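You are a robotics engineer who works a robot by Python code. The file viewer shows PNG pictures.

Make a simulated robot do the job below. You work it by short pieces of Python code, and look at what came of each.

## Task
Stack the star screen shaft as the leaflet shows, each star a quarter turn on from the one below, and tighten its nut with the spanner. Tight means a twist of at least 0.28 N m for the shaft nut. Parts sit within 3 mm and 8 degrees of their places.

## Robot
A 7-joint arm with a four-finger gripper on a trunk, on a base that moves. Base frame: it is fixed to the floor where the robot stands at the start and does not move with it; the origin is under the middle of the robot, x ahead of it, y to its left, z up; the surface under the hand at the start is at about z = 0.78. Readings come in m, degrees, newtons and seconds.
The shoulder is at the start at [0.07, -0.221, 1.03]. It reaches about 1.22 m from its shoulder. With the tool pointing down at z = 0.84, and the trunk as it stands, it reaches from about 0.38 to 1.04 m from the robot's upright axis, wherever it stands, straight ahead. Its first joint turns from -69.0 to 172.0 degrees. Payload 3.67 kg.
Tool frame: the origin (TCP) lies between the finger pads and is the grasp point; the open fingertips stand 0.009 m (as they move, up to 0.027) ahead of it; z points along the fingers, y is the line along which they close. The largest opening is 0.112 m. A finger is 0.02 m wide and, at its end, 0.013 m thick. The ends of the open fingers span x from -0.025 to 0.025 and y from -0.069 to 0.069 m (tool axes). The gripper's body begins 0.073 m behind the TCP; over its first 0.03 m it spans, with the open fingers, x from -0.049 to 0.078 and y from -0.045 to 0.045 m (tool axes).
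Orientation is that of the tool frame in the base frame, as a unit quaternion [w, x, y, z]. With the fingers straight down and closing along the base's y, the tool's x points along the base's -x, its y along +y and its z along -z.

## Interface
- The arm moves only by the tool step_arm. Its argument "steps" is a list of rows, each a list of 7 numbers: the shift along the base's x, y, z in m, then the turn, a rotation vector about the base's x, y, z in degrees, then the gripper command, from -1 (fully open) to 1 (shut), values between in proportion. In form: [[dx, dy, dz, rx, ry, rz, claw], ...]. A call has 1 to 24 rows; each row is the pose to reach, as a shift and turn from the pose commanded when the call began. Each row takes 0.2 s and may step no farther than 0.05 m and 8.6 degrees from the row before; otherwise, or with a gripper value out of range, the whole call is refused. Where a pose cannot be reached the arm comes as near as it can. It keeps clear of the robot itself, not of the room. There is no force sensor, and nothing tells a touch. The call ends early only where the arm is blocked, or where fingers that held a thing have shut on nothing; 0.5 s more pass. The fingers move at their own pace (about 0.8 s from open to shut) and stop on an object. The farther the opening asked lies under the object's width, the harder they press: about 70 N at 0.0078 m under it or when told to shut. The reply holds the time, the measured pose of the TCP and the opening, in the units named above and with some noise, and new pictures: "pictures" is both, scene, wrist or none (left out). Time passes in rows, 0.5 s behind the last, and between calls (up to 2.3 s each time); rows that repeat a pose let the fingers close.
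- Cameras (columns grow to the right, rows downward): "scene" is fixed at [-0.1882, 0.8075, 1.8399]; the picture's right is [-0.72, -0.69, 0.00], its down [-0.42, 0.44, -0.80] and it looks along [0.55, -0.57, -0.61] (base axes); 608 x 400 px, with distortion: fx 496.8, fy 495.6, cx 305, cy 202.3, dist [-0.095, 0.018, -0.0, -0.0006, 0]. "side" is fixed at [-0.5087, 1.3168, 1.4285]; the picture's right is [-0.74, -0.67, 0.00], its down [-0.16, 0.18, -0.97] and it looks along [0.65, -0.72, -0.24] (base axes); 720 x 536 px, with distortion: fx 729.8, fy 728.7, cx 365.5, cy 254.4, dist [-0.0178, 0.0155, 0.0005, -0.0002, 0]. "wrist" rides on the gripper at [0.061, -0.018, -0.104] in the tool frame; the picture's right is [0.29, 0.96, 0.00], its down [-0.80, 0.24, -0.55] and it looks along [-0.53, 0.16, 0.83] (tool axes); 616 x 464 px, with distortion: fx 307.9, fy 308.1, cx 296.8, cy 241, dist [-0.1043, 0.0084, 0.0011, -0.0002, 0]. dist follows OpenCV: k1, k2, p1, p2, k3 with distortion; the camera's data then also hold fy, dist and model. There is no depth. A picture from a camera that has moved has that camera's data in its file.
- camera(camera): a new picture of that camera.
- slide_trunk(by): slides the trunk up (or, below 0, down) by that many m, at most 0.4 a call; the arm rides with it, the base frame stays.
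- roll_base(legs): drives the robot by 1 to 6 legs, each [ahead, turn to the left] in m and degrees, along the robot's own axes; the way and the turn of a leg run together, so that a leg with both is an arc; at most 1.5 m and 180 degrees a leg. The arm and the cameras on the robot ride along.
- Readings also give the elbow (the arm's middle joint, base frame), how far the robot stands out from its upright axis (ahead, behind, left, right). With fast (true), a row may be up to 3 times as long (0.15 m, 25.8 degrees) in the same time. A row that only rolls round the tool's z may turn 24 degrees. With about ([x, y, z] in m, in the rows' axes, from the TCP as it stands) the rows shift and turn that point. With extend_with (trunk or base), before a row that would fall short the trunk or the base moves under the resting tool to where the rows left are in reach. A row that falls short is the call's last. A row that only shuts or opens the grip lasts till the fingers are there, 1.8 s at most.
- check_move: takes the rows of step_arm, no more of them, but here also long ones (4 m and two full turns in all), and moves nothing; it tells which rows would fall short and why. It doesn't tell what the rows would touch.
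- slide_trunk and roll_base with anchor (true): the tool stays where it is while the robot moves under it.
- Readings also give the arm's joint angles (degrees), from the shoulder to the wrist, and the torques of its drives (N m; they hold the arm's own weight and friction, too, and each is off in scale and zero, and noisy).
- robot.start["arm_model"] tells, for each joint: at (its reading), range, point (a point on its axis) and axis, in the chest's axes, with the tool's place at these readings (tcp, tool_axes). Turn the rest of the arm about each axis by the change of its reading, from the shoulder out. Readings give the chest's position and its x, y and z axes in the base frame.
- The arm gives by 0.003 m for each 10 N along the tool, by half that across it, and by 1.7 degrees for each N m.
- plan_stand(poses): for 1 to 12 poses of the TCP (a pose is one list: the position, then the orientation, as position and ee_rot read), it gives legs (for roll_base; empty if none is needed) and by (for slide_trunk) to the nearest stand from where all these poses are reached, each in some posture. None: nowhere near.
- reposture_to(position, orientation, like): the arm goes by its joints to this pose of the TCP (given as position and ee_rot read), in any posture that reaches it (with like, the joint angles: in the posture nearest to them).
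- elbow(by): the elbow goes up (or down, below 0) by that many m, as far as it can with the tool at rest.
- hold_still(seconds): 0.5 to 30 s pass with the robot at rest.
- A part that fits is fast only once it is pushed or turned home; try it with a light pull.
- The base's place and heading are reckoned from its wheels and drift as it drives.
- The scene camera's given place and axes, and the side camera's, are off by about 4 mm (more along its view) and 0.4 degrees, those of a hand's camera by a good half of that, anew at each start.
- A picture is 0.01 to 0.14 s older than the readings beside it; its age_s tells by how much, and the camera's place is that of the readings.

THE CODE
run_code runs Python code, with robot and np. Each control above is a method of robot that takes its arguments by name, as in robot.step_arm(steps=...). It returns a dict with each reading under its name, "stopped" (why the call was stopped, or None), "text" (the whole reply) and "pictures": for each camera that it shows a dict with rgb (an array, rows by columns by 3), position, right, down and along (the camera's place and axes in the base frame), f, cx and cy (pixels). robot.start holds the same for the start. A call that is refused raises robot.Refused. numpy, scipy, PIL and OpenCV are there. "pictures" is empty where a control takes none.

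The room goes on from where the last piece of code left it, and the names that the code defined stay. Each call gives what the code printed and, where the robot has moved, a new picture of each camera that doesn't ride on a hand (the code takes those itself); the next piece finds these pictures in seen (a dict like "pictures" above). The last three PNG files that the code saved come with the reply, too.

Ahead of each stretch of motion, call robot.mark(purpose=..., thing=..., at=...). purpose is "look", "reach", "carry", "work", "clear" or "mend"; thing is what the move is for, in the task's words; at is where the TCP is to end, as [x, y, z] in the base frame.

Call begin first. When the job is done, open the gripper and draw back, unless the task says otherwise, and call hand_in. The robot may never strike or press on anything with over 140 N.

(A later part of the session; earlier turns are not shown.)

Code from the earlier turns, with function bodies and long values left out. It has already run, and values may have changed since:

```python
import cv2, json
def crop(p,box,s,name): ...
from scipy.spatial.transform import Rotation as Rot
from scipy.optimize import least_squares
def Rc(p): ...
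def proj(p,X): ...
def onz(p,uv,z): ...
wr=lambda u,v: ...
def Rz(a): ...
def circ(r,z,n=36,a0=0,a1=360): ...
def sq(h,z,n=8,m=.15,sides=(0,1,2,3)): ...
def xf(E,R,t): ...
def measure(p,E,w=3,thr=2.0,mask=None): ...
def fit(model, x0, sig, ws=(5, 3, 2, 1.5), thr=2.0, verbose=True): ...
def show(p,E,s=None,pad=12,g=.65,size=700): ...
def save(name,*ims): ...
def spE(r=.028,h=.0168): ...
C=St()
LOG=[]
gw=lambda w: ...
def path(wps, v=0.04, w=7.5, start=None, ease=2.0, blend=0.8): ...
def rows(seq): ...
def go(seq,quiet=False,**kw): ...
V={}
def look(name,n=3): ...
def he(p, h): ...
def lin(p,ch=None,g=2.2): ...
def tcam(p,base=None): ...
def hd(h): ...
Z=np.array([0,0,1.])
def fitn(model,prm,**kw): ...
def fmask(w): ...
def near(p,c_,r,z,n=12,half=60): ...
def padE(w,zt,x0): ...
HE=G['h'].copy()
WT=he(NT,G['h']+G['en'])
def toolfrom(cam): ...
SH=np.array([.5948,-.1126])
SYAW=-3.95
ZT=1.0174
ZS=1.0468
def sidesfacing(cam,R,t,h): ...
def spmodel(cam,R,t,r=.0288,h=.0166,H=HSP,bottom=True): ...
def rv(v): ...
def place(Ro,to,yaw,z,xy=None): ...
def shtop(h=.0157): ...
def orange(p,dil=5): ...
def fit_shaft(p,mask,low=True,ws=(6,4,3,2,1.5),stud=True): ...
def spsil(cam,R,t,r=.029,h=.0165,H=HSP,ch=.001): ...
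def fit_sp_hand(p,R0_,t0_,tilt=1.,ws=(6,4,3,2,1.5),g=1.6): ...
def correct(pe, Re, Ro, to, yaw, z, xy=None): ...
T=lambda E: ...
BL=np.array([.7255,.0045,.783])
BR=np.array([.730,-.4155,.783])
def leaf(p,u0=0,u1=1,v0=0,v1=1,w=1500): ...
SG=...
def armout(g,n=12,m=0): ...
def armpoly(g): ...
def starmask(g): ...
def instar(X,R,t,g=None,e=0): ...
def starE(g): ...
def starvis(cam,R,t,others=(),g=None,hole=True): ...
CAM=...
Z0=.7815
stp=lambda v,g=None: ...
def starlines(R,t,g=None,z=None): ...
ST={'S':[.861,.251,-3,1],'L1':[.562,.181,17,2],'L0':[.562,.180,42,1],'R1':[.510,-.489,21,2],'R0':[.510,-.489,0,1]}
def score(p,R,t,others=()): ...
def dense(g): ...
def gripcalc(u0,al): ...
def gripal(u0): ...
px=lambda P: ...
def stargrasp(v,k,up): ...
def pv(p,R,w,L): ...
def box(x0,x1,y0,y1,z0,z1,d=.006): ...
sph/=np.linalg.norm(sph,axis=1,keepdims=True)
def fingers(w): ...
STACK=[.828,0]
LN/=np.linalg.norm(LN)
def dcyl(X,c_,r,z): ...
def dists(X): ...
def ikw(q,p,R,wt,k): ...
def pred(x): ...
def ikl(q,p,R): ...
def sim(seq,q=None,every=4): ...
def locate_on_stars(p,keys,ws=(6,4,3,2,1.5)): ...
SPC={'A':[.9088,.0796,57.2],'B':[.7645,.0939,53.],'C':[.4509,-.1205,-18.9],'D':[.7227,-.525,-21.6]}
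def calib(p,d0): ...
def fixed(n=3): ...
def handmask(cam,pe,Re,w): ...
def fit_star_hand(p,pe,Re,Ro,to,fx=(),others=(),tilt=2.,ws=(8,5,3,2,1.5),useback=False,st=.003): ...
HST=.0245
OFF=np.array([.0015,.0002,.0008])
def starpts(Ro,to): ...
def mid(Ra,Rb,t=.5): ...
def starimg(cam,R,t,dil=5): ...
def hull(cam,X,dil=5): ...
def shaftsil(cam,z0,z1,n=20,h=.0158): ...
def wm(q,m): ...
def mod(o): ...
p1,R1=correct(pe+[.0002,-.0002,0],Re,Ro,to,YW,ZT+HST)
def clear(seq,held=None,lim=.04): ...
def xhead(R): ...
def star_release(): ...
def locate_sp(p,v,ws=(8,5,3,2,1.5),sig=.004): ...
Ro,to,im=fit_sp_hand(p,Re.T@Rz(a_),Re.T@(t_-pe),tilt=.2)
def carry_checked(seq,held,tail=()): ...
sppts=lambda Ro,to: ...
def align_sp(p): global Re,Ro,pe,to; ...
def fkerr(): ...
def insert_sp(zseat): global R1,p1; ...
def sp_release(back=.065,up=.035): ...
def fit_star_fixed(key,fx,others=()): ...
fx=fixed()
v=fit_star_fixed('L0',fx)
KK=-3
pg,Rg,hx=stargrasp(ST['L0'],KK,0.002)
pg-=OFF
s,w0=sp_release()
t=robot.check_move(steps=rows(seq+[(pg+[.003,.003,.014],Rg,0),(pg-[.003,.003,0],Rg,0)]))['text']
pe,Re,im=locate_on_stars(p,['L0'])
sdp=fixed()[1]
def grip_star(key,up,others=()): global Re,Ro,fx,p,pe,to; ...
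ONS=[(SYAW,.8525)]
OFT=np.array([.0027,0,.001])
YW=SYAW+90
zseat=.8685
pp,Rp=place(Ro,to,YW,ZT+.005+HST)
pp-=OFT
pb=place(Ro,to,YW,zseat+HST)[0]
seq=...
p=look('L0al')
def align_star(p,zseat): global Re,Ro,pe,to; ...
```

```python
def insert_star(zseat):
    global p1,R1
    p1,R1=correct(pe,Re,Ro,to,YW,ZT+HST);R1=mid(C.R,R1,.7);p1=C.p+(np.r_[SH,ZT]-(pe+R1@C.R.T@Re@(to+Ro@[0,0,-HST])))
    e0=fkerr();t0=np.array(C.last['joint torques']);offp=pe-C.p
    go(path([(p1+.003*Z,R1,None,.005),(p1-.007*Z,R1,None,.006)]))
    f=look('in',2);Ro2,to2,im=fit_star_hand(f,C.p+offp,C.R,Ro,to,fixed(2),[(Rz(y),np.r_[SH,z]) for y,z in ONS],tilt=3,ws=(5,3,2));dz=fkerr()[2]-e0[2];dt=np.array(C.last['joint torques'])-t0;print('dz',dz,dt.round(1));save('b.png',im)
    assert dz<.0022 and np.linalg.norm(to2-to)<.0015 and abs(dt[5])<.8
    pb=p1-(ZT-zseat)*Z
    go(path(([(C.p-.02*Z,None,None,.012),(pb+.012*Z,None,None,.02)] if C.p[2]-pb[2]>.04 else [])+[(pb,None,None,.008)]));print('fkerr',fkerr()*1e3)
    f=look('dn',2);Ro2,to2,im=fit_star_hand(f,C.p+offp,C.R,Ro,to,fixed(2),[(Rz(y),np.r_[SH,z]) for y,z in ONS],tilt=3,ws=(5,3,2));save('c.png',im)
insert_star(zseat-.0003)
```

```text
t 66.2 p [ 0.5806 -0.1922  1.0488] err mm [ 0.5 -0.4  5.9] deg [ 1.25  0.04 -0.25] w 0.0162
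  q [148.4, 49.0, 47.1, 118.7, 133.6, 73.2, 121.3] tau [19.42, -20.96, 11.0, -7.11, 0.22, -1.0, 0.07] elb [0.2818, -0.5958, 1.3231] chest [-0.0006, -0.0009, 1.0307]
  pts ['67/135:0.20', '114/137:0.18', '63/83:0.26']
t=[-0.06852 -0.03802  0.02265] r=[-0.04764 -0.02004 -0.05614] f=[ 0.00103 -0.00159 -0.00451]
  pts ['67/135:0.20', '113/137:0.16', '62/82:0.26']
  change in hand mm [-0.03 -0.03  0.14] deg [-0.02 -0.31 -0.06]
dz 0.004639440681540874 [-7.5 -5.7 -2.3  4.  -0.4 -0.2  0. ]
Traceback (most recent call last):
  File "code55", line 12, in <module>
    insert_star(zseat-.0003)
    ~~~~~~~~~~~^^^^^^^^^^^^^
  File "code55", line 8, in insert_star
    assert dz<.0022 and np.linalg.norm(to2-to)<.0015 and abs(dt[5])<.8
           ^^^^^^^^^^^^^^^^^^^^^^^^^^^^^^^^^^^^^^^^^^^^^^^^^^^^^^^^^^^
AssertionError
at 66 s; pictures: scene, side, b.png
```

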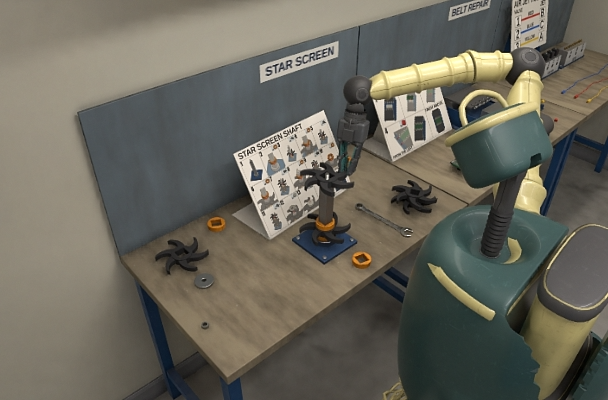

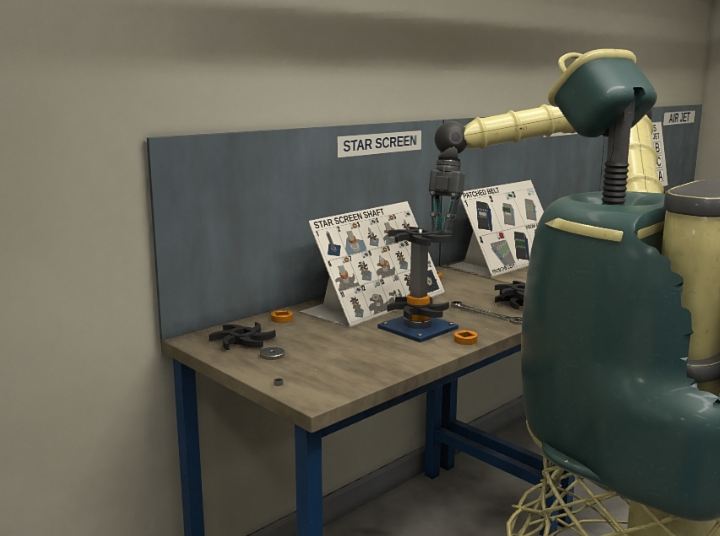

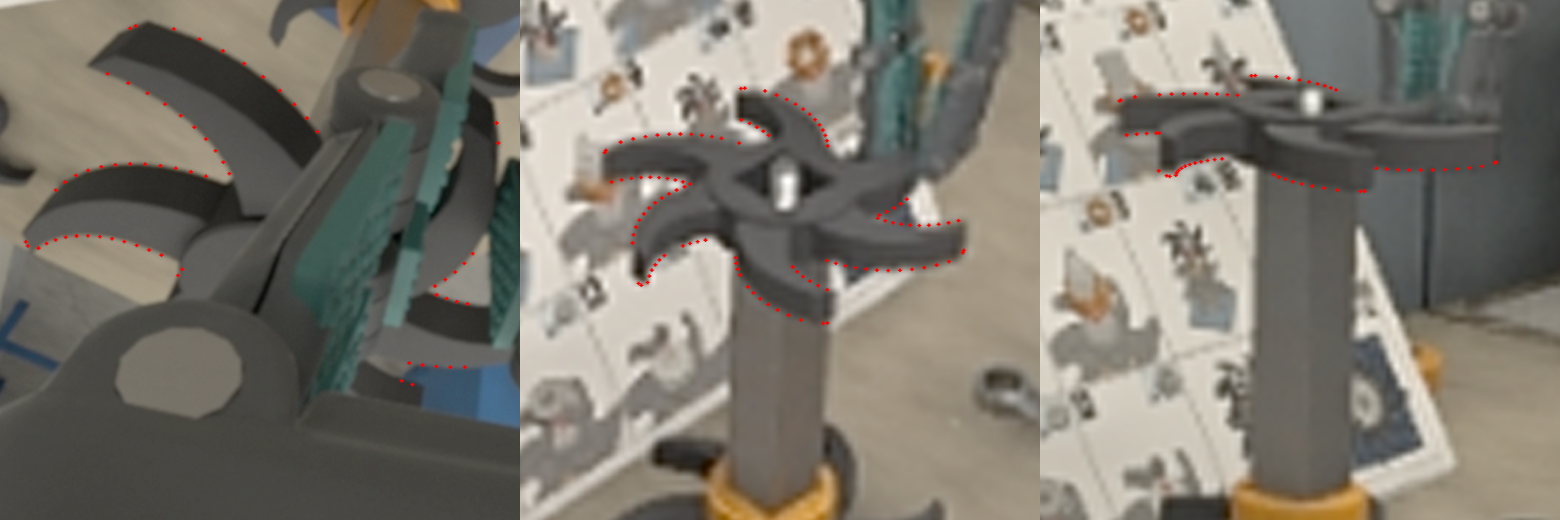

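```python
pe_al,Re_al,Ro_al,to_al=pe.copy(),Re.copy(),Ro.copy(),to.copy()
L1v=[0.5629,0.17936,18.37,2]
ims=[]
for vname,v,oth in (('w2',ST['S'],[]),('w1',ST['S'],[]),('start',ST['S'],[]),('start',L1v,[[.563,.1793,46.5,1]]),('a1',ST['R1'],[ST['R0']]),('w2',L1v,[[.563,.1793,46.5,1]])):
    c_=lin(CAM[vname],None,1.0);k,bk=starvis(c_,*stp(v),[stp(u) for u in oth],hole=False);Ea=starE(SG)[0][k&~bk]
    nr=sidesfacing(c_,*stp(v),.017)
    def mod(o):
        R,t=Rz(v[2]+o['a']),stp(v)[1]+o['t']
        Eh=np.vstack([sq(o['hh'],-.001,14)]+([sq(o['hh'],-.0235,10,.3,sides=[i for i in range(4) if i not in nr])] if not oth else []))
        return [(c_,xf(Ea,R,t)),(c_,xf(Eh,R@Rz(o['b']),t))]
    o=fitn(mod,dict(t=(np.zeros(3),.001),a=(0,1),b=(0,3),hh=(.0168,.001)),ws=(2.5,2,1.5),thr=.7);ims.append(show(c_,mod(o)[1][1],size=260,g=.45))
save('c.png',*ims)
p=look('L0blk',4);align_star(p,zseat)
```

```text
t=[ 0.00043 -0.00019 -0.00139] a=0.26567 b=0.52512 hh=0.01694
  pts ['76/151:0.26', '53/76:0.53']
t=[ 0.00041  0.00066 -0.00102] a=-0.21128 b=-3.39541 hh=0.01663
  pts ['102/152:0.16', '76/76:0.48']
t=[ 0.00041  0.00069 -0.00081] a=-0.22897 b=-2.0172 hh=0.01695
  pts ['140/153:0.17', '75/76:0.35']
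t=[-0.00015  0.00016 -0.00071] a=-0.02482 b=-1.90524 hh=0.01658
  pts ['118/119:0.19', '56/56:0.14']
t=[ 0.00009 -0.00142 -0.00088] a=-0.03774 b=0.3937 hh=0.01599
  pts ['85/97:0.27', '56/56:0.08']
t=[-0.00025 -0.00041 -0.00215] a=-0.50407 b=0.03127 hh=0.01622
  pts ['38/109:0.19', '21/56:0.26']
  pts ['67/135:0.23', '113/137:0.17', '63/83:0.20']
t=[-0.06849 -0.038    0.02263] r=[-0.03599 -0.01799 -0.04866] f=[ 0.00156 -0.0009  -0.00489]
  pts ['67/135:0.22', '112/137:0.17', '62/82:0.27']
  change in hand mm [-0.07 -0.02  0.15] deg [-0.02 -0.28 -0.03]
e=[ 0.00207 -0.00123 -0.00279  0.00204  0.00038  0.00183] s0=[-0.00017 -0.00063 -0.00005 -0.90032]
  pts ['81/120:0.26', '11/40:0.06', '24/68:0.81', '103/155:0.17']
tool-cmd [ 2.57 -2.53  6.11] cam [2.6  1.21 5.34] fk [ 0.43 -0.    5.34]
star bottom [ 0.74805655 -0.86577438 -0.24277121] [ 1.52344396  0.0619248  -0.35208774]
at 66 s; pictures: c.png, b.png, a.png
```

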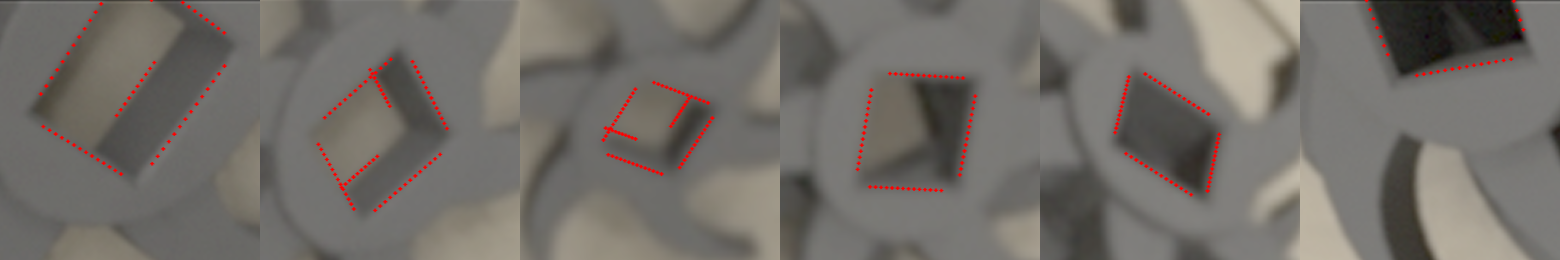

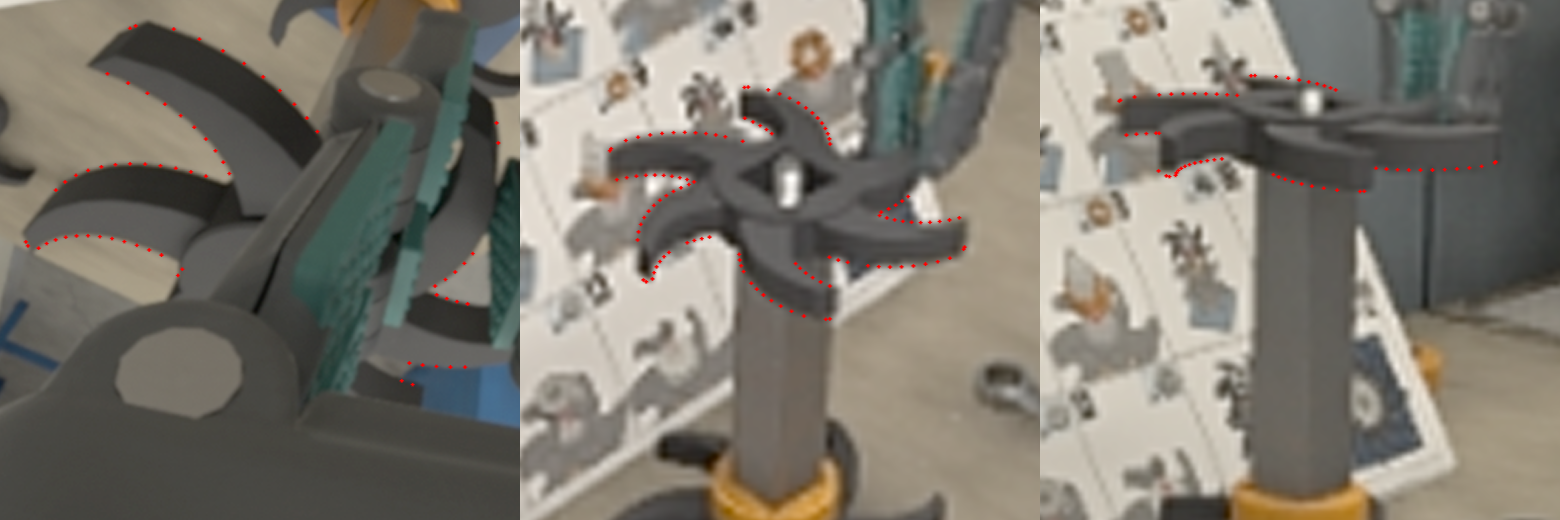

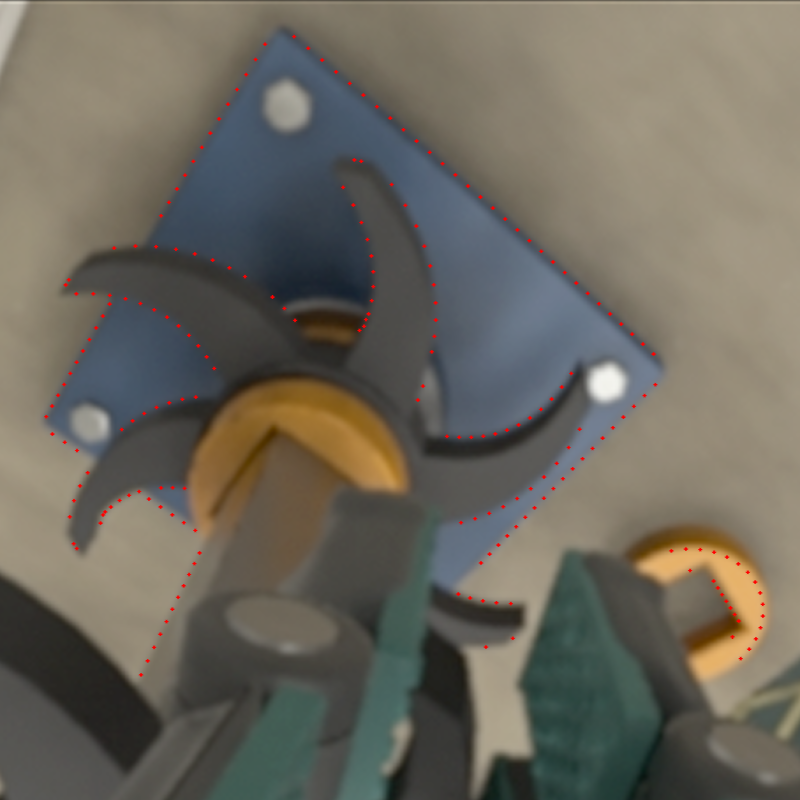

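```python
fx=fixed(6);E0=starE(SG)[0];Rw=Re@Ro;tw=pe+Re@to;tb=tw+Rw@[0,0,-HST]
for c_ in fx:
    q=lin(c_,None,1.4);q['mask']=handmask(c_,pe,Re,.016)
    k,bk=starvis(c_,Rw,tw,[],hole=False);Eh=E0[k&~bk]
    k,bk=starvis(c_,Rz(SYAW),np.r_[SH,.8525],[],hole=False);El=E0[k&~bk]
    sm=hull(c_,T(np.vstack([sq(.016,.86,2,0),sq(.016,ZT-.01,2,0)])),3)
    sh=lambda v:v[0]*c_['right']+v[1]*c_['down']
    o=fitn(lambda o:[(wm(q,q['mask']|sm),xf(Eh,Rz(o['a'])@Rw,tw-tb+[*SH,ZT]+sh(o['held']))),(wm(q,sm),xf(El,Rz(SYAW+o['b']),np.r_[SH,.8525]+sh(o['low']))),(q,shaftsil(c_,.93,1.0)+np.r_[sh([o['s'],0]),0,0,0])],dict(held=([0,0],.005),a=(0,2),low=([0,0],.005),b=(0,2),s=(0,.005)),ws=(2,1.5),thr=1.)
print([ (r['chest position'][:2],r['chest axes'][0][1],r['chest axes'][2][:2]) for r,*_ in LOG[-10:]])
```

```text
held=[-0.00084  0.00087] a=0.30574 low=[-0.00044 -0.00014] b=-0.24795 s=0.0002
  pts ['94/136:0.12', '119/141:0.10', '39/40:0.07']
held=[0.00089 0.00261] a=-1.29511 low=[-0.00002  0.00007] b=-0.43481 s=-4e-05
  pts ['55/79:0.26', '72/82:0.10', '40/40:0.13']
[([0.0002, -0.0008], 0.0, [0.0003, -0.0003]), ([0.0002, -0.0011], 0.0, [0.0002, -0.0005]), ([0.0002, -0.0011], 0.0, [0.0002, -0.0006]), ([0.0003, -0.0007], 0.0, [0.0003, -0.0002]), ([0.0001, -0.0007], 0.0, [0.0001, -0.0002]), ([-0.0002, -0.001], -0.0001, [-0.0002, -0.0005]), ([0.0002, -0.0007], 0.0, [0.0002, -0.0002]), ([0.0001, -0.0006], 0.0001, [0.0001, -0.0001]), ([0.0001, 0.0005], 0.0, [0.0002, -0.0005]), ([-0.0006, -0.0009], -0.0002, [-0.0004, -0.0007])]
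at 66 s; pictures: none, as the robot has not moved
```

```python
robot.mark(purpose='mend',thing='star',at=(p1-.007*Z).tolist())
pc=p1+[-.0006,.0006,0];Rq=C.R
seq=[(p1-.002*Z,Rq,1.),(pc+.0003*Z,Rq,1.),(pc-.001*Z,Rq,1.)]
for i,an in enumerate(np.arange(135,135+361,60)): seq.append((pc+.0011*hd(an)-(.0013+.00022*i)*Z,Rq,1.))
seq+=[(pc-.004*Z,Rq,1.),(pc-.007*Z,Rq,1.)]
go(seq);print(fkerr()*1e3);p=look('L0in',3);align_star(p,zseat)
```

```text
t 69.0 p [ 0.5801 -0.1913  1.0479] err mm [ 0.6 -0.1  5. ] deg [ 1.04 -0.13  0.32] w 0.0162
  q [148.5, 48.8, 47.1, 118.8, 133.5, 73.2, 121.1] tau [19.31, -18.5, 9.79, -7.4, 0.42, -1.27, 0.25] elb [0.2803, -0.596, 1.3296] chest [-0.0006, -0.0009, 1.0308]
[0.43275679 0.41203467 5.69477961]
  pts ['66/135:0.19', '111/137:0.15', '62/82:0.24']
t=[-0.06838 -0.038    0.02255] r=[ 0.01605  0.12938 -0.01149] f=[ 0.00268 -0.00061 -0.00392]
  pts ['66/135:0.19', '112/137:0.21', '62/82:0.56']
  change in hand mm [-0.12 -0.05  0.06] deg [0.05 0.18 0.06]
e=[ 0.00142 -0.0014  -0.0022   0.00105  0.00116  0.003  ] s0=[-0.0002  -0.0007   0.00004 -0.82453]
  pts ['81/120:0.23', '10/40:0.09', '23/68:0.89', '106/156:0.16']
tool-cmd [ 2.28 -2.37  6.73] cam [2.03 0.71 6.36] fk [0.43 0.41 5.69]
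star bottom [-0.83269499 -0.34770628  0.05669904] [ 1.04801874 -0.05388318  0.28100858]
at 69 s; pictures: scene, side, b.png, a.png
```

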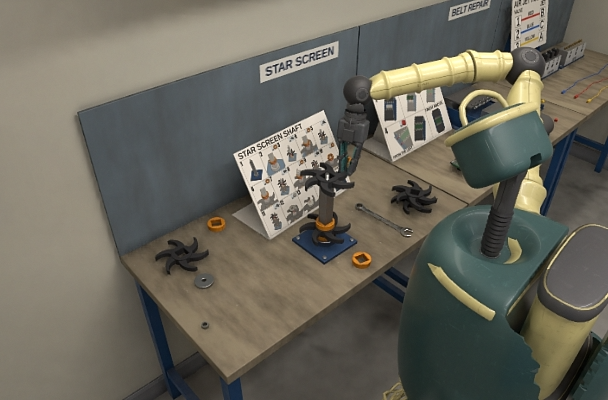

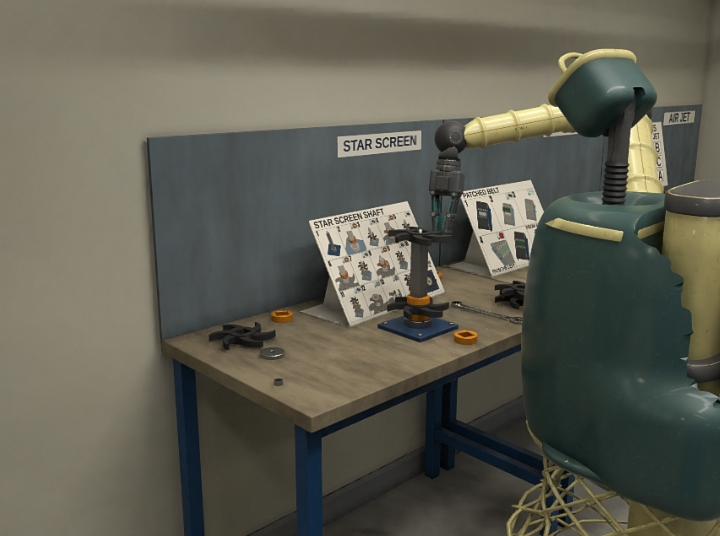

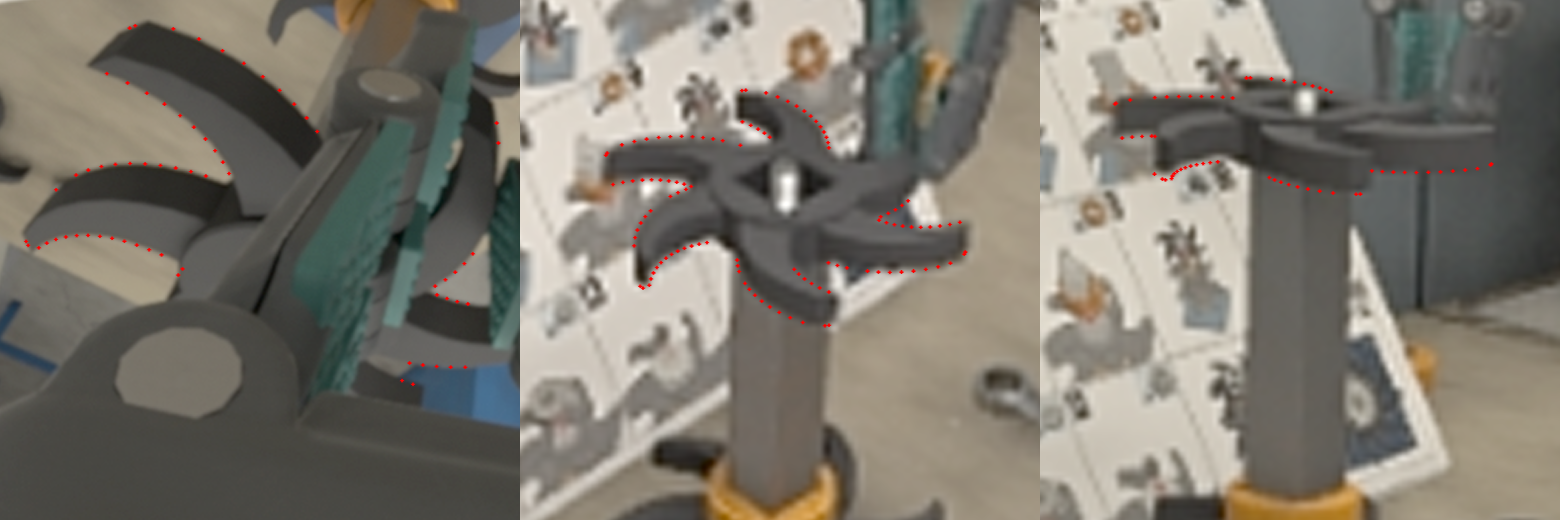

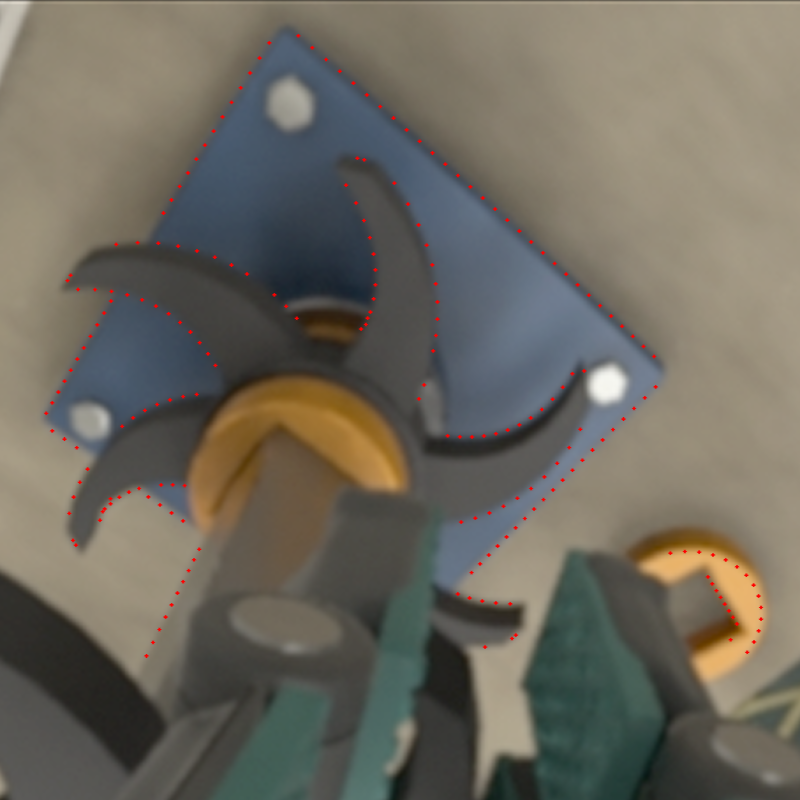

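```python
def plateE(c0):
    nr=sidesfacing(c0,Rz(SYAW),np.r_[SH,0],.075);return T(np.vstack([sq(.075,Z0 if i in nr else .7912,30,.03,sides=(i,)) for i in range(4)]))
HELD={}
Rg1=V['L1al']['cR'];Ro_1=Rg1.T@Rz(SYAW);to_1=np.array([-.0692,-.0393,.0203])
for nm in ('L1lift','L1al','L1in','L1dn'):
    Ra,ta,_=fit_star_hand(V[nm],C.p,C.R,Ro_1,to_1,(),tilt=.3,ws=(3,2,1.5));HELD[nm]=(Ra,ta)
for nm in ('L0g','L0al','L0blk','L0in'):
    Ra,ta,_=fit_star_hand(V[nm],C.p,C.R,Ro_al,to_al,(),tilt=.3,ws=(3,2,1.5));HELD[nm]=(Ra,ta)
for nm,yw,ons in (('L1al',SYAW,[]),('L1in',SYAW,[]),('L1dn',SYAW,[]),('L0al',YW,ONS),('L0blk',YW,ONS),('L0in',YW,ONS)):
    p=V[nm];Ra,ta=HELD[nm];c0=he(p,HE);m0=fmask(p['w'])|starimg(tcam(p),Ra,ta);m2=m0.copy()
    if nm!='L1dn': m2|=hull(c0,T(np.vstack([sq(.016,.82,2,0),sq(.016,ZT,2,0)])))
    for y,z in ons: m2|=starimg(c0,Rz(y),np.r_[SH,z],7)|hull(c0,T(circ(.03,.868)))
    q=lin(p,None,1.6);qb=lin(p,[-2,0,2],1.6);Eb=plateE(c0)
    mod=lambda o:[(he(wm(qb,m2),HE+o['e']),Eb)]+([(he(wm(q,m0),HE+o['e']),shaftsil(c0,.88,1.01))] if nm!='L1dn' else [])
    o=fitn(mod,dict(e=(np.zeros(6),[.0012]*3+[.0015]*3)),ws=(4,3,2,1.5),thr=1.,quiet=True);pe_,Re_=toolfrom(mod(o)[0][0]);pr,Rr=toolfrom(c0)
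    print(nm,((pe_+Re_@(ta+Ra@[0,0,-HST])-[*SH,ZT])*1e3).round(2),Rot.from_matrix(Re_@Ra@Rz(yw).T).as_rotvec(degrees=True).round(2),'raw',((pr+Rr@(ta+Ra@[0,0,-HST])-[*SH,ZT])*1e3).round(2))
```

```text
pts ['67/136:0.17']
t=[-0.06926 -0.03934  0.02043] r=[0.00913 0.00391 0.00351] f=[0. 0. 0.]
  pts ['67/137:0.18']
  change in hand mm [ 0.05  0.08 -0.12] deg [ 0.05 -0.13 -0.13]
  pts ['65/136:0.22']
t=[-0.06926 -0.03932  0.02027] r=[-0.00502 -0.0357  -0.03763] f=[0. 0. 0.]
  pts ['65/137:0.22']
  change in hand mm [0.02 0.05 0.04] deg [-0.07 -0.32 -0.46]
  pts ['66/136:0.18']
t=[-0.06936 -0.0394   0.02046] r=[-0.00018 -0.02395 -0.03664] f=[0. 0. 0.]
  pts ['65/137:0.18']
  change in hand mm [ 0.12  0.18 -0.12] deg [ 0.03 -0.1  -0.25]
  pts ['66/136:0.14']
t=[-0.06887 -0.03958  0.01996] r=[0.03043 0.01606 0.02244] f=[0. 0. 0.]
  pts ['66/137:0.13']
  change in hand mm [ 0.24 -0.41  0.27] deg [ 0.36  0.2  -0.2 ]
  pts ['64/137:0.17']
t=[-0.06833 -0.03785  0.02259] r=[-0.02969  0.00197 -0.02348] f=[0. 0. 0.]
  pts ['64/137:0.18']
  change in hand mm [-0.29  0.05  0.16] deg [-0.24 -0.01  0.05]
  pts ['67/137:0.19']
t=[-0.06859 -0.03802  0.02283] r=[-0.00636 -0.01618 -0.0078 ] f=[0. 0. 0.]
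  pts ['67/137:0.19']
  change in hand mm [ 0.06  0.01 -0.02] deg [-0.05 -0.1  -0.06]
  pts ['67/137:0.18']
t=[-0.06857 -0.03798  0.02279] r=[-0.00968 -0.00397 -0.01312] f=[0. 0. 0.]
  pts ['67/137:0.18']
  change in hand mm [0.01 0.04 0.01] deg [-0.07 -0.03 -0.07]
  pts ['66/137:0.17']
t=[-0.06854 -0.03802  0.02275] r=[-0.00337 -0.01669 -0.00646] f=[0. 0. 0.]
  pts ['66/137:0.18']
  change in hand mm [-0.   -0.01  0.05] deg [-0.01 -0.1  -0.05]
  pts ['96/120:0.08', '15/40:0.08']
L1al [ 0.38 -2.66  5.55] [ 0.13 -0.08 -0.43] raw [0.54 1.19 4.52]
  pts ['96/120:0.08', '13/40:0.18']
L1in [-0.67 -1.86 -6.08] [-0.47 -0.75 -0.22] raw [ 0.49  1.54 -7.39]
  pts ['45/120:0.07']
L1dn [  -0.17   -0.33 -187.52] [ 0.   -0.28 -0.33] raw [  -0.19    0.18 -188.39]
  pts ['80/120:0.17', '10/40:0.12']
L0al [-0.25 -1.4   5.41] [ 0.08  0.42 -0.16] raw [-1.36  1.31  5.03]
  pts ['75/120:0.19', '11/40:0.22']
L0blk [-0.07  5.34 -0.09] [ 1.48 -0.24 -0.22] raw [ 0.66  2.95 -0.94]
  pts ['70/120:0.17', '11/40:0.08']
L0in [-1.63  5.91  0.18] [ 1.25 -0.37  0.36] raw [-1.16  3.02 -0.25]
at 69 s; pictures: none, as the robot has not moved
```

```python
EU=(BR-BL)/np.linalg.norm(BR-BL);EV=np.cross(LN,EU)
def occl(p,c0,stackz,held=None):
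    m=fmask(p['w'])|hull(c0,T(np.vstack([sq(.018,.8,2,0),sq(.018,min(ZS,c0['position'][2]-.01),2,0)])),9)
    if stackz: m|=hull(c0,T(np.vstack([circ(.083,.83),circ(.083,stackz)])),7)
    if held is not None: m|=starimg(tcam(p),*held,9)
    if abs(p['w']-.0577)<.001: m|=hull(WT|{'rgb':p['rgb']},sph*.034+[-.02,0,.02],7)
    return m
def rectpl(c,O,eu,ev,U,Vv,res,m):
    u,v=np.meshgrid(np.arange(0,U,res),np.arange(0,Vv,res));X=O+u[...,None]*eu+v[...,None]*ev
    uv=proj(c,X).astype(np.float32);d_=X-c['position'];cs=(d_@c['along'])/np.linalg.norm(d_,axis=-1)
    g=((c['f32']/255)**2.2).mean(-1).astype(np.float32);im=cv2.remap(g,uv[...,0],uv[...,1],cv2.INTER_CUBIC)
    mm=(~m).astype(np.uint8);mm[:3]=mm[-3:]=0;mm[:,:3]=mm[:,-3:]=0
    ok=(cv2.remap(mm,uv[...,0],uv[...,1],cv2.INTER_NEAREST)>0)&(cs>.5)
    return im,ok
def jac(c,X,eu,ev): return np.c_[proj(c,X+eu*1e-3)-proj(c,X),proj(c,X+ev*1e-3)-proj(c,X)]  # px per mm
def gblur(im,S):
    r=int(3*np.sqrt(max(S[0,0],S[1,1])))+1;y,x=np.mgrid[-r:r+1,-r:r+1];Si=np.linalg.inv(S);k=np.exp(-.5*(Si[0,0]*x*x+2*Si[0,1]*x*y+Si[1,1]*y*y));return cv2.filter2D(im,-1,(k/k.sum()).astype(np.float32))
RES=.0005;HW=26;SR=12
def match(Ia,Ja,Ib,Jb,i,j):
    w=HW+SR+14;sl=np.s_[max(j-w,0):j+w+1,max(i-w,0):i+w+1];jj,ii=j-max(j-w,0),i-max(i-w,0)
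    cov=lambda J:np.linalg.inv(J.T@J)*(1.0/(RES*1e3))**2
    A=gblur(Ia[sl],cov(Jb));B=gblur(Ib[sl],cov(Ja));t=A[jj-HW:jj+HW+1,ii-HW:ii+HW+1];s=B[jj-HW-SR:jj+HW+SR+1,ii-HW-SR:ii+HW+SR+1]
    r=cv2.matchTemplate(s,t,cv2.TM_CCOEFF_NORMED);y,x=np.unravel_index(r.argmax(),r.shape)
    if r.max()<.93 or min(x,y)==0 or max(x,y)==2*SR: return None
    g=np.array([r[y,x+1]-r[y,x-1],r[y+1,x]-r[y-1,x]])/2;hxy=(r[y+1,x+1]+r[y-1,x-1]-r[y+1,x-1]-r[y-1,x+1])/4
    H=np.array([[r[y,x+1]+r[y,x-1]-2*r[y,x],hxy],[hxy,r[y+1,x]+r[y-1,x]-2*r[y,x]]]);ev_=np.linalg.eigvalsh(-H)
    if ev_[0]<.0015 or ev_[0]<.12*ev_[1]: return None
    return np.array([x-SR,y-SR])-np.linalg.solve(H,g)
VN={'start':0,'w1':0,'a1':0,'a1b':0,'s1':0,'L1al':0,'L1in':0,'L1dn':0,'Dal':.853,'Ddn':.853,'L0al':.853,'L0blk':.853,'L0in':.853}
O=BL-.02*EU-.02*EV;RC={}
for n,sz in VN.items():
    c0=he(V[n],HE);RC[n]=(c0,)+rectpl(c0,O,EU,EV,.46,.34,RES,occl(V[n],c0,sz,HELD.get(n)))
def views_at(i,j,names):
    X=O+i*RES*EU+j*RES*EV;vs=[]
    for n in names:
        c0,im,ok=RC[n]
        if ok[j-HW-6:j+HW+7,i-HW-6:i+HW+7].all():
            J=jac(c0,X,EU,EV);sv=np.linalg.svd(J)[1]
            if sv[1]>.25: vs.append((sv[1],n,J))
    return X,sorted(vs,key=lambda t:-t[0])
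TR=[]
for j in range(72,616,34):
    for i in range(72,852,34):
        X,vs=views_at(i,j,VN)
        if len(vs)<2: continue
        _,n0,J0=vs[0];ob={n0:proj(RC[n0][0],X)}
        for _,n,J in vs[1:]:
            d_=match(RC[n0][1],J0,RC[n][1],J,i,j)
            if d_ is not None: ob[n]=proj(RC[n][0],X+RES*(d_[0]*EU+d_[1]*EV))
        if len(ob)>1: TR.append(dict(i=i,j=j,ref=n0,J=J0,ob=ob,X=X))
print(len(TR),{n:sum(n in t['ob'] for t in TR) for n in VN})
save('a.png',*[np.vstack([(np.clip(RC[n][1]*RC[n][2],0,1)**.45*255).astype(np.uint8)[::-2,::2] for n in ns]) for ns in (('start','w1','a1'),('Dal','Ddn','L1in'),('L0al','L0in','L1dn'))])
```

```text
code60:11: RuntimeWarning: overflow encountered in cast
  uv=proj(c,X).astype(np.float32);d_=X-c['position'];cs=(d_@c['along'])/np.linalg.norm(d_,axis=-1)
245 {'start': 146, 'w1': 199, 'a1': 144, 'a1b': 149, 's1': 16, 'L1al': 57, 'L1in': 51, 'L1dn': 3, 'Dal': 150, 'Ddn': 29, 'L0al': 43, 'L0blk': 41, 'L0in': 41}
at 69 s; pictures: a.png
```

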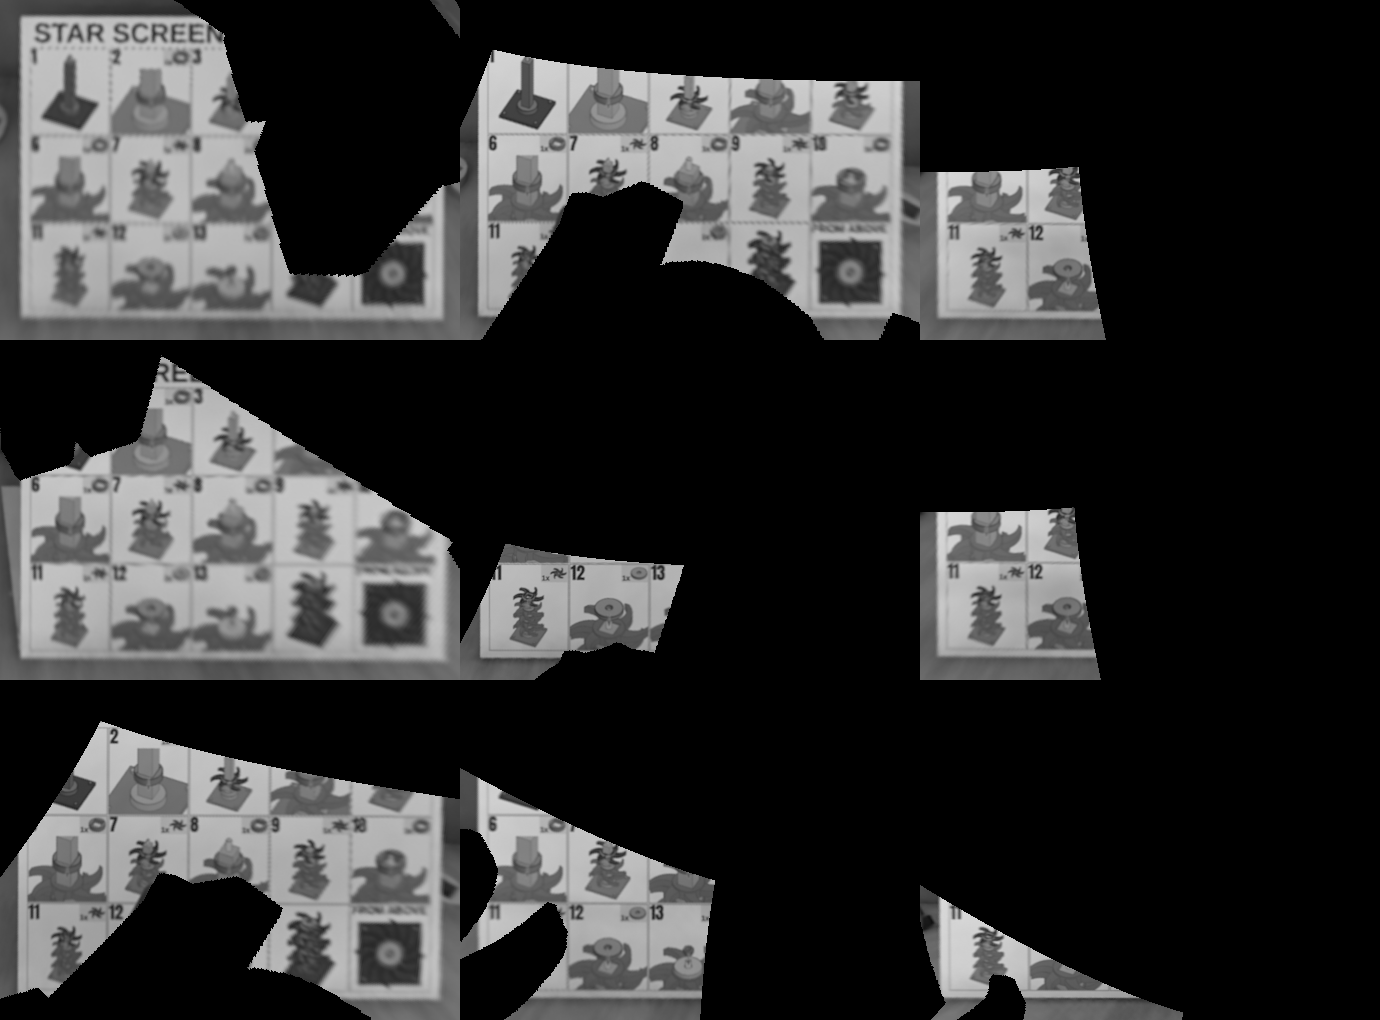

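```python
def center_obs(q,Efun,X0,ws=(4,2.5,1.5),minfrac=.7,thr=1.):
    mod=lambda x:[(q,Efun(x[2])+np.r_[X0+[x[0],x[1],0],0,0,0])]
    if ((X0-q['position'])@q['along'])/np.linalg.norm(X0-q['position'])<.55 or measure(*mod([0,0,0])[0],4,thr)[2].mean()<minfrac: return None
    x=fit(mod,[0,0,0],[.004,.004,.0005],ws=ws,thr=thr,verbose=False);E=mod(x)[0][1];m,n,ok=measure(q,E,1.5,thr)
    r=np.sum((proj(q,E[:,:3])-m)*n,1)[ok]
    if ok.mean()<minfrac or np.median(abs(r))>.45: return None
    return proj(q,X0+[x[0],x[1],0])
b0=onz(he(V['L1al'],HE),[wr(416,99),wr(646,145),wr(602,338),wr(414,302)],.796);print((b0-[*SH,0])@Rz(SYAW))
PTS={'bolt%d'%i:Rz(SYAW)@[.062*a_,.062*b_,.7955]+[*SH,0] for i,(a_,b_) in enumerate([(1,-1),(-1,-1),(-1,1),(1,1)])}
SP0={'A':[.9088,.0796,57.2],'B':[.7645,.0939,53.],'C':[.4509,-.1205,-18.9],'D':[.7222,-.524,-21.4]}
for k,v in SP0.items(): PTS['sp'+k]=np.array([v[0],v[1],.7977])
PTS['stud']=np.r_[SH,ZS];PTS['sq']=np.r_[SH,ZT]
for k in ('S','R1'): PTS['st'+k]=stp(ST[k])[1]-.012*Z
def pointobs(n,sz,skip=()):
    p=V[n];c0=he(p,HE);ob={};mf=fmask(p['w'])
    if n in HELD: mf=mf|starimg(tcam(p),*HELD[n],7)
    m=occl(p,c0,0,HELD.get(n))
    for y,z in ONS:
        if z<=sz: m=m|starimg(c0,Rz(y),np.r_[SH,z],7)
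    qr=he(lin(p,[1,0,0],1.3),HE);q=he(lin(p,None,1.4),HE)
    for k,X in PTS.items():
        if k in skip: continue
        if k[:4]=='bolt': u=center_obs(wm(qr,m),lambda d:circ(.006+d,0,18),X)
        elif k[:2]=='sp': u=center_obs(wm(qr,m),lambda d:xf(spE(.0288+d,.0166-d),Rz(SP0[k[2]][2]),0),X)
        elif k=='stud': u=center_obs(wm(q,mf),lambda d:circ(.0049+d,0,18),X) if n in ('start','w1','a1','a1b','Dal') else None
        elif k=='sq': u=center_obs(wm(q,mf),lambda d:xf(sq(.0158+d,0),Rz(SYAW),0),X) if n in ('start','w1') else None
        else:
            v=ST.get(k[2:]);u=None
            if v:
                kk,bk=starvis(c0,*stp(v),[stp(ST['R0'])] if k=='stR1' else [],hole=False);E=xf(starE(SG)[0][kk&~bk],Rz(v[2]),.012*Z);u=center_obs(wm(q,m),lambda d:E,X,minfrac=.5)
        if u is not None: ob[k]=u
    return ob
PO={n:pointobs(n,sz,skip=(() if n in('start','w1') else ('spB','spA'))+(('spD',) if sz else ())) for n,sz in VN.items()}
print({n:list(o) for n,o in PO.items()})
from scipy.sparse import lil_matrix
NS=list(VN);KP=[k for k in PTS if sum(k in o for o in PO.values())>1]
IDX={n:np.array([i for i,t in enumerate(TR) if n in t['ob']]) for n in NS};UV={n:np.array([TR[i]['ob'][n] for i in IDX[n]]) for n in NS};X0=np.array([t['X'] for t in TR]);UVc=np.c_[(X0-O)@EU-.23,(X0-O)@EV-.17]
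E6=np.array([.001]*3+[.0015]*3)
def unpack(x):
    h=HE+x[:6]*[.0004,.0004,.0004,.002,.002,.002];pl=x[6:9]*[.005,.02,.02];e=x[9:9+6*len(NS)].reshape(-1,6)*E6;k=9+6*len(NS)
    P_={kk:PTS[kk]+x[k+3*i:k+3*i+3]*.004 for i,kk in enumerate(KP)};d_=x[k+3*len(KP):].reshape(-1,2)*.005
    return h,e,P_,X0+d_[:,:1]*EU+d_[:,1:]*EV+(pl[0]+UVc@pl[1:])[:,None]*LN
def resid(x,rep=False):
    h,e,P_,XL=unpack(x);out=[]
    for i,n in enumerate(NS):
        c_=he(V[n],h+e[i]);r1=(proj(c_,XL[IDX[n]])-UV[n]).ravel();r2=np.array([proj(c_,P_[k])-u for k,u in PO[n].items() if k in KP]).ravel()
        if rep: print(n,np.median(abs(r1)).round(3),r2.round(1),(e[i]*1e3).round(1))
        out+=[r1/.15,r2/.2]
    r=np.concatenate(out);return np.r_[np.sign(r)*np.sqrt(4*np.log1p(r*r/4)),x[:9+6*len(NS)],x[9+6*len(NS):]*.3]
x=np.zeros(9+6*len(NS)+3*len(KP)+2*len(TR));o=least_squares(resid,x,max_nfev=15);XB=o.x;resid(XB,True)
h,e,P_,XL=unpack(XB);print(h,{k:((v-PTS[k])*1e3).round(1) for k,v in P_.items()})
for n in NS:
    if n in HELD:
        Ra,ta=HELD[n];pe_,Re_=toolfrom(he(V[n],h+e[NS.index(n)]))
        print(n,((pe_+Re_@(ta+Ra@[0,0,-HST])-P_['stud']+(ZS-ZT)*Z)*1e3).round(2),Rot.from_matrix(Re_@Ra@Rz(SYAW+(90 if n[1]=='0' else 0)).T).as_rotvec(degrees=True).round(2))
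```

```text
[[ 0.06040232 -0.05906359  0.796     ]
 [-0.06148019 -0.05876569  0.796     ]
 [-0.06155949  0.06226937  0.796     ]
 [ 0.06096655  0.06146151  0.796     ]]
{'start': ['bolt0', 'bolt2', 'bolt3', 'spA', 'spB', 'spD', 'stud', 'sq', 'stS'], 'w1': ['bolt0', 'bolt1', 'bolt2', 'bolt3', 'spA', 'spB', 'spC', 'stud', 'sq', 'stS'], 'a1': ['bolt1', 'spD', 'stud', 'stR1'], 'a1b': ['bolt1', 'spD', 'stud', 'stR1'], 's1': ['bolt3'], 'L1al': ['bolt0', 'bolt1', 'bolt2', 'spC'], 'L1in': ['bolt0', 'bolt1', 'bolt2', 'spC'], 'L1dn': ['bolt0'], 'Dal': ['stud', 'stR1'], 'Ddn': [], 'L0al': ['bolt0', 'stS'], 'L0blk': ['stS'], 'L0in': ['bolt0', 'stS']}
start 0.052 [-0.1 -0.1 -0.2 -0.2 -0.2  0.1  0.   0.1  0.   0.  -0.  -0.1 -0.2 -0.3 -0.1  0.4  0.1 -0. ] [ 0.2 -0.1  0.1 -0.7  0.5 -0. ]
w1 0.048 [ 0.1  0.2 -0.1 -0.1 -0.1 -0.2 -0.1  0.5 -0.1 -0.  -0.  -0.  -0.2 -0.1 -0.1  0.  -0.2 -0.1 -0.2 -0.2] [ 0.7 -0.8  0.2  0.1 -0.3  0. ]
a1 0.03 [-0.  -0.2 -0.1 -0.  -0.   0.   0.1 -0. ] [ 0.8 -0.2  0.3  0.7  1.2 -0.8]
a1b 0.027 [-0.1 -0.1 -0.  -0.  -0.1  0.   0.   0.1] [-0.8  0.9 -0.4  0.9  0.3  0.6]
s1 0.028 [-0.1  0.1] [-0.3 -0.1  0.3  0.4 -0.2 -0.5]
L1al 0.038 [-0.2 -0.   0.1 -0.  -0.1 -0.  -0.1 -0.1] [-0.9 -0.5 -0.6 -0.   0.9 -0.2]
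L1in 0.037 [-0.1 -0.1  0.1  0.1 -0.2  0.  -0.1  0. ] [ 0.1  0.3 -0.8  0.6 -0.6 -0.2]
L1dn 0.049 [ 0.1 -0. ] [ 0.5  1.   0.1 -1.2 -1.   0.8]
Dal 0.027 [-0.1 -0.1 -0.1 -0.1] [ 1.   0.6  1.  -0.5 -0.3  0.6]
Ddn 0.04 [] [ 0.2  0.6 -1.4 -0.6 -1.1  0.5]
L0al 0.032 [ 0.   0.4 -0.1 -0. ] [-1.  -0.7  0.2 -0.4 -0.3 -0.4]
L0blk 0.024 [-0.1  0. ] [ 0.6 -0.5 -0.7  0.9  0.6 -0.3]
L0in 0.029 [-0.   0.  -0.1 -0. ] [ 0.1 -0.6 -0.2 -0.2  0.6  1.3]
[ 0.00175482  0.00000766 -0.00238999 -0.00461124 -0.00175551  0.00452797] {'bolt0': array([-1.4,  2.1,  0.2]), 'bolt1': array([0.4, 2.3, 0.5]), 'bolt2': array([0.6, 0.4, 0.1]), 'bolt3': array([-1.3,  0.1,  2.4]), 'spA': array([ 1.3,  0.9, -1.2]), 'spB': array([ 0.5,  1.1, -0.4]), 'spC': array([-0.9,  1. , -1.3]), 'spD': array([-1. ,  0.8,  0.5]), 'stud': array([-0.4,  1.4,  0.8]), 'sq': array([0.1, 1.4, 1.1]), 'stS': array([ 1.8,  1.9, -1.7]), 'stR1': array([-2.1, -4.2, -4.1])}
L1al [ 1.54 -1.18  3.9 ] [ 0.2   0.12 -0.57]
L1in [ 0.78 -0.6  -7.38] [-0.35 -0.46 -0.34]
L1dn [  -0.39   -0.7  -188.38] [ 0.09 -0.18 -0.46]
L0al [ 0.1  -0.11  3.75] [ 0.09  0.5  -0.44]
L0blk [ 1.02  0.05 -1.74] [ 1.3   0.11 -0.39]
L0in [-0.53  0.7  -1.36] [ 1.09 -0.02  0.15]
at 69 s; pictures: none, as the robot has not moved
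```

```python
HB=h.copy();MAPP=dict(P_);MAPL=XL.copy();DS=(P_['stud']-PTS['stud']+P_['sq']-PTS['sq'])/2;print(DS)
def localize(n,sz,held=None,skip=('spB','spD'),extra=None):
    p=V[n];c0=he(p,HE)
    if held is not None: HELD[n]=held
    m=occl(p,c0,sz,held)
    if extra is not None: m|=extra
    RC[n]=(c0,)+rectpl(c0,O,EU,EV,.46,.34,RES,m);Xs=[];us=[]
    for t,Xm in zip(TR,MAPL):
        X,vs=views_at(t['i'],t['j'],[n])
        if vs:
            d_=match(RC[t['ref']][1],t['J'],RC[n][1],vs[0][2],t['i'],t['j'])
            if d_ is not None: Xs.append(Xm);us.append(proj(c0,X+RES*(d_[0]*EU+d_[1]*EV)))
    nl=len(Xs);po={k:u for k,u in pointobs(n,sz,skip).items() if k in MAPP}
    for k,u in po.items(): Xs.append(MAPP[k]);us.append(u)
    Xs=np.array(Xs);us=np.array(us);sg_=np.r_[np.full(nl,.1),np.full(len(po),.18)][:,None]
    def f(x):
        r=((proj(he(p,HB+x*E6),Xs)-us)/sg_).ravel();return np.r_[np.sign(r)*np.sqrt(4*np.log1p(r*r/4)),x]
    o=least_squares(f,np.zeros(6));cam=he(p,HB+o.x*E6);r=proj(cam,Xs)-us;cam['position']=cam['position']-DS
    g=lambda x:Rc(he(p,HB+x*E6))@(np.r_[SH,ZT]-he(p,HB+x*E6)['position']);Jg=Rc(cam).T@np.array([g(o.x+d_*.01)-g(o.x) for d_ in np.eye(6)]).T/.01
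    print('leaf',nl,np.median(abs(r[:nl])).round(3) if nl else '',list(po),r[nl:].round(1).ravel(),'e',(o.x*E6*1e3).round(1),'sd mm',(np.sqrt(np.diag(Jg@np.linalg.inv(o.jac.T@o.jac)@Jg.T))*1e3).round(2))
    return cam
def starbottom(n,sz):
    global pe,Re
    pe,Re=toolfrom(localize(n,sz,(Ro,to)));b_=pe+Re@(to+Ro@[0,0,-HST])-[*SH,ZT]
    print('star bottom',(b_*1e3).round(2),Rot.from_matrix(Re@Ro@Rz(YW).T).as_rotvec(degrees=True).round(2),'tool-cmd',((pe-V[n]['cp'])*1e3).round(2));return b_
Ro,to=HELD['L1in'];YW=SYAW;starbottom('L1in',0)
Ro,to=HELD['L0in'];YW=SYAW+90;starbottom('L0in',.853)
pc2=pc+[.0004,-.0014,0]
go([(pc-.002*Z,Rq,1.),(pc+.0015*Z,Rq,1.),(pc2+.002*Z,Rq,1.)]);p=look('L0al2');b_=starbottom('L0al2',.853)
```

```text
[-0.00014413  0.00137214  0.00095711]
leaf 51 0.036 ['bolt0', 'bolt1', 'bolt2', 'spC'] [-0.1 -0.1  0.1  0.1 -0.2 -0.  -0.1  0. ] e [ 0.   0.3 -0.8  0.6 -0.5 -0.1] sd mm [0.12 0.14 0.11]
star bottom [ 0.51 -0.61 -7.49] [-0.35 -0.46 -0.34] tool-cmd [ 3.19 -1.28  0.32]
leaf 41 0.028 ['bolt0', 'stS'] [-0.   0.  -0.1 -0. ] e [-0.  -0.6 -0.2 -0.4  0.8  1.5] sd mm [0.14 0.13 0.13]
star bottom [-0.73  0.73 -1.45] [ 1.08 -0.01  0.16] tool-cmd [ 2.4  -1.5   5.34]
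t 69.9 p [ 0.5795 -0.1919  1.0528] err mm [-0.4  0.7  0.9] deg [-0.07  0.11  0.12] w 0.0162
  q [149.1, 48.3, 47.0, 118.5, 133.7, 74.2, 121.3] tau [24.18, -15.99, 13.91, -11.55, 0.59, -0.7, 0.03] elb [0.2798, -0.5945, 1.3345] chest [0.0012, 0.0004, 1.0307]
leaf 42 0.026 ['bolt0', 'stS'] [ 0.1 -0.  -0.1 -0.1] e [-1.2  0.6  0.2  0.7 -0.1  0.9] sd mm [0.14 0.13 0.13]
star bottom [-0.45 -0.16  1.23] [0.07 0.16 0.04] tool-cmd [ 2.2  -0.38  0.48]
at 70 s; pictures: scene, side
```

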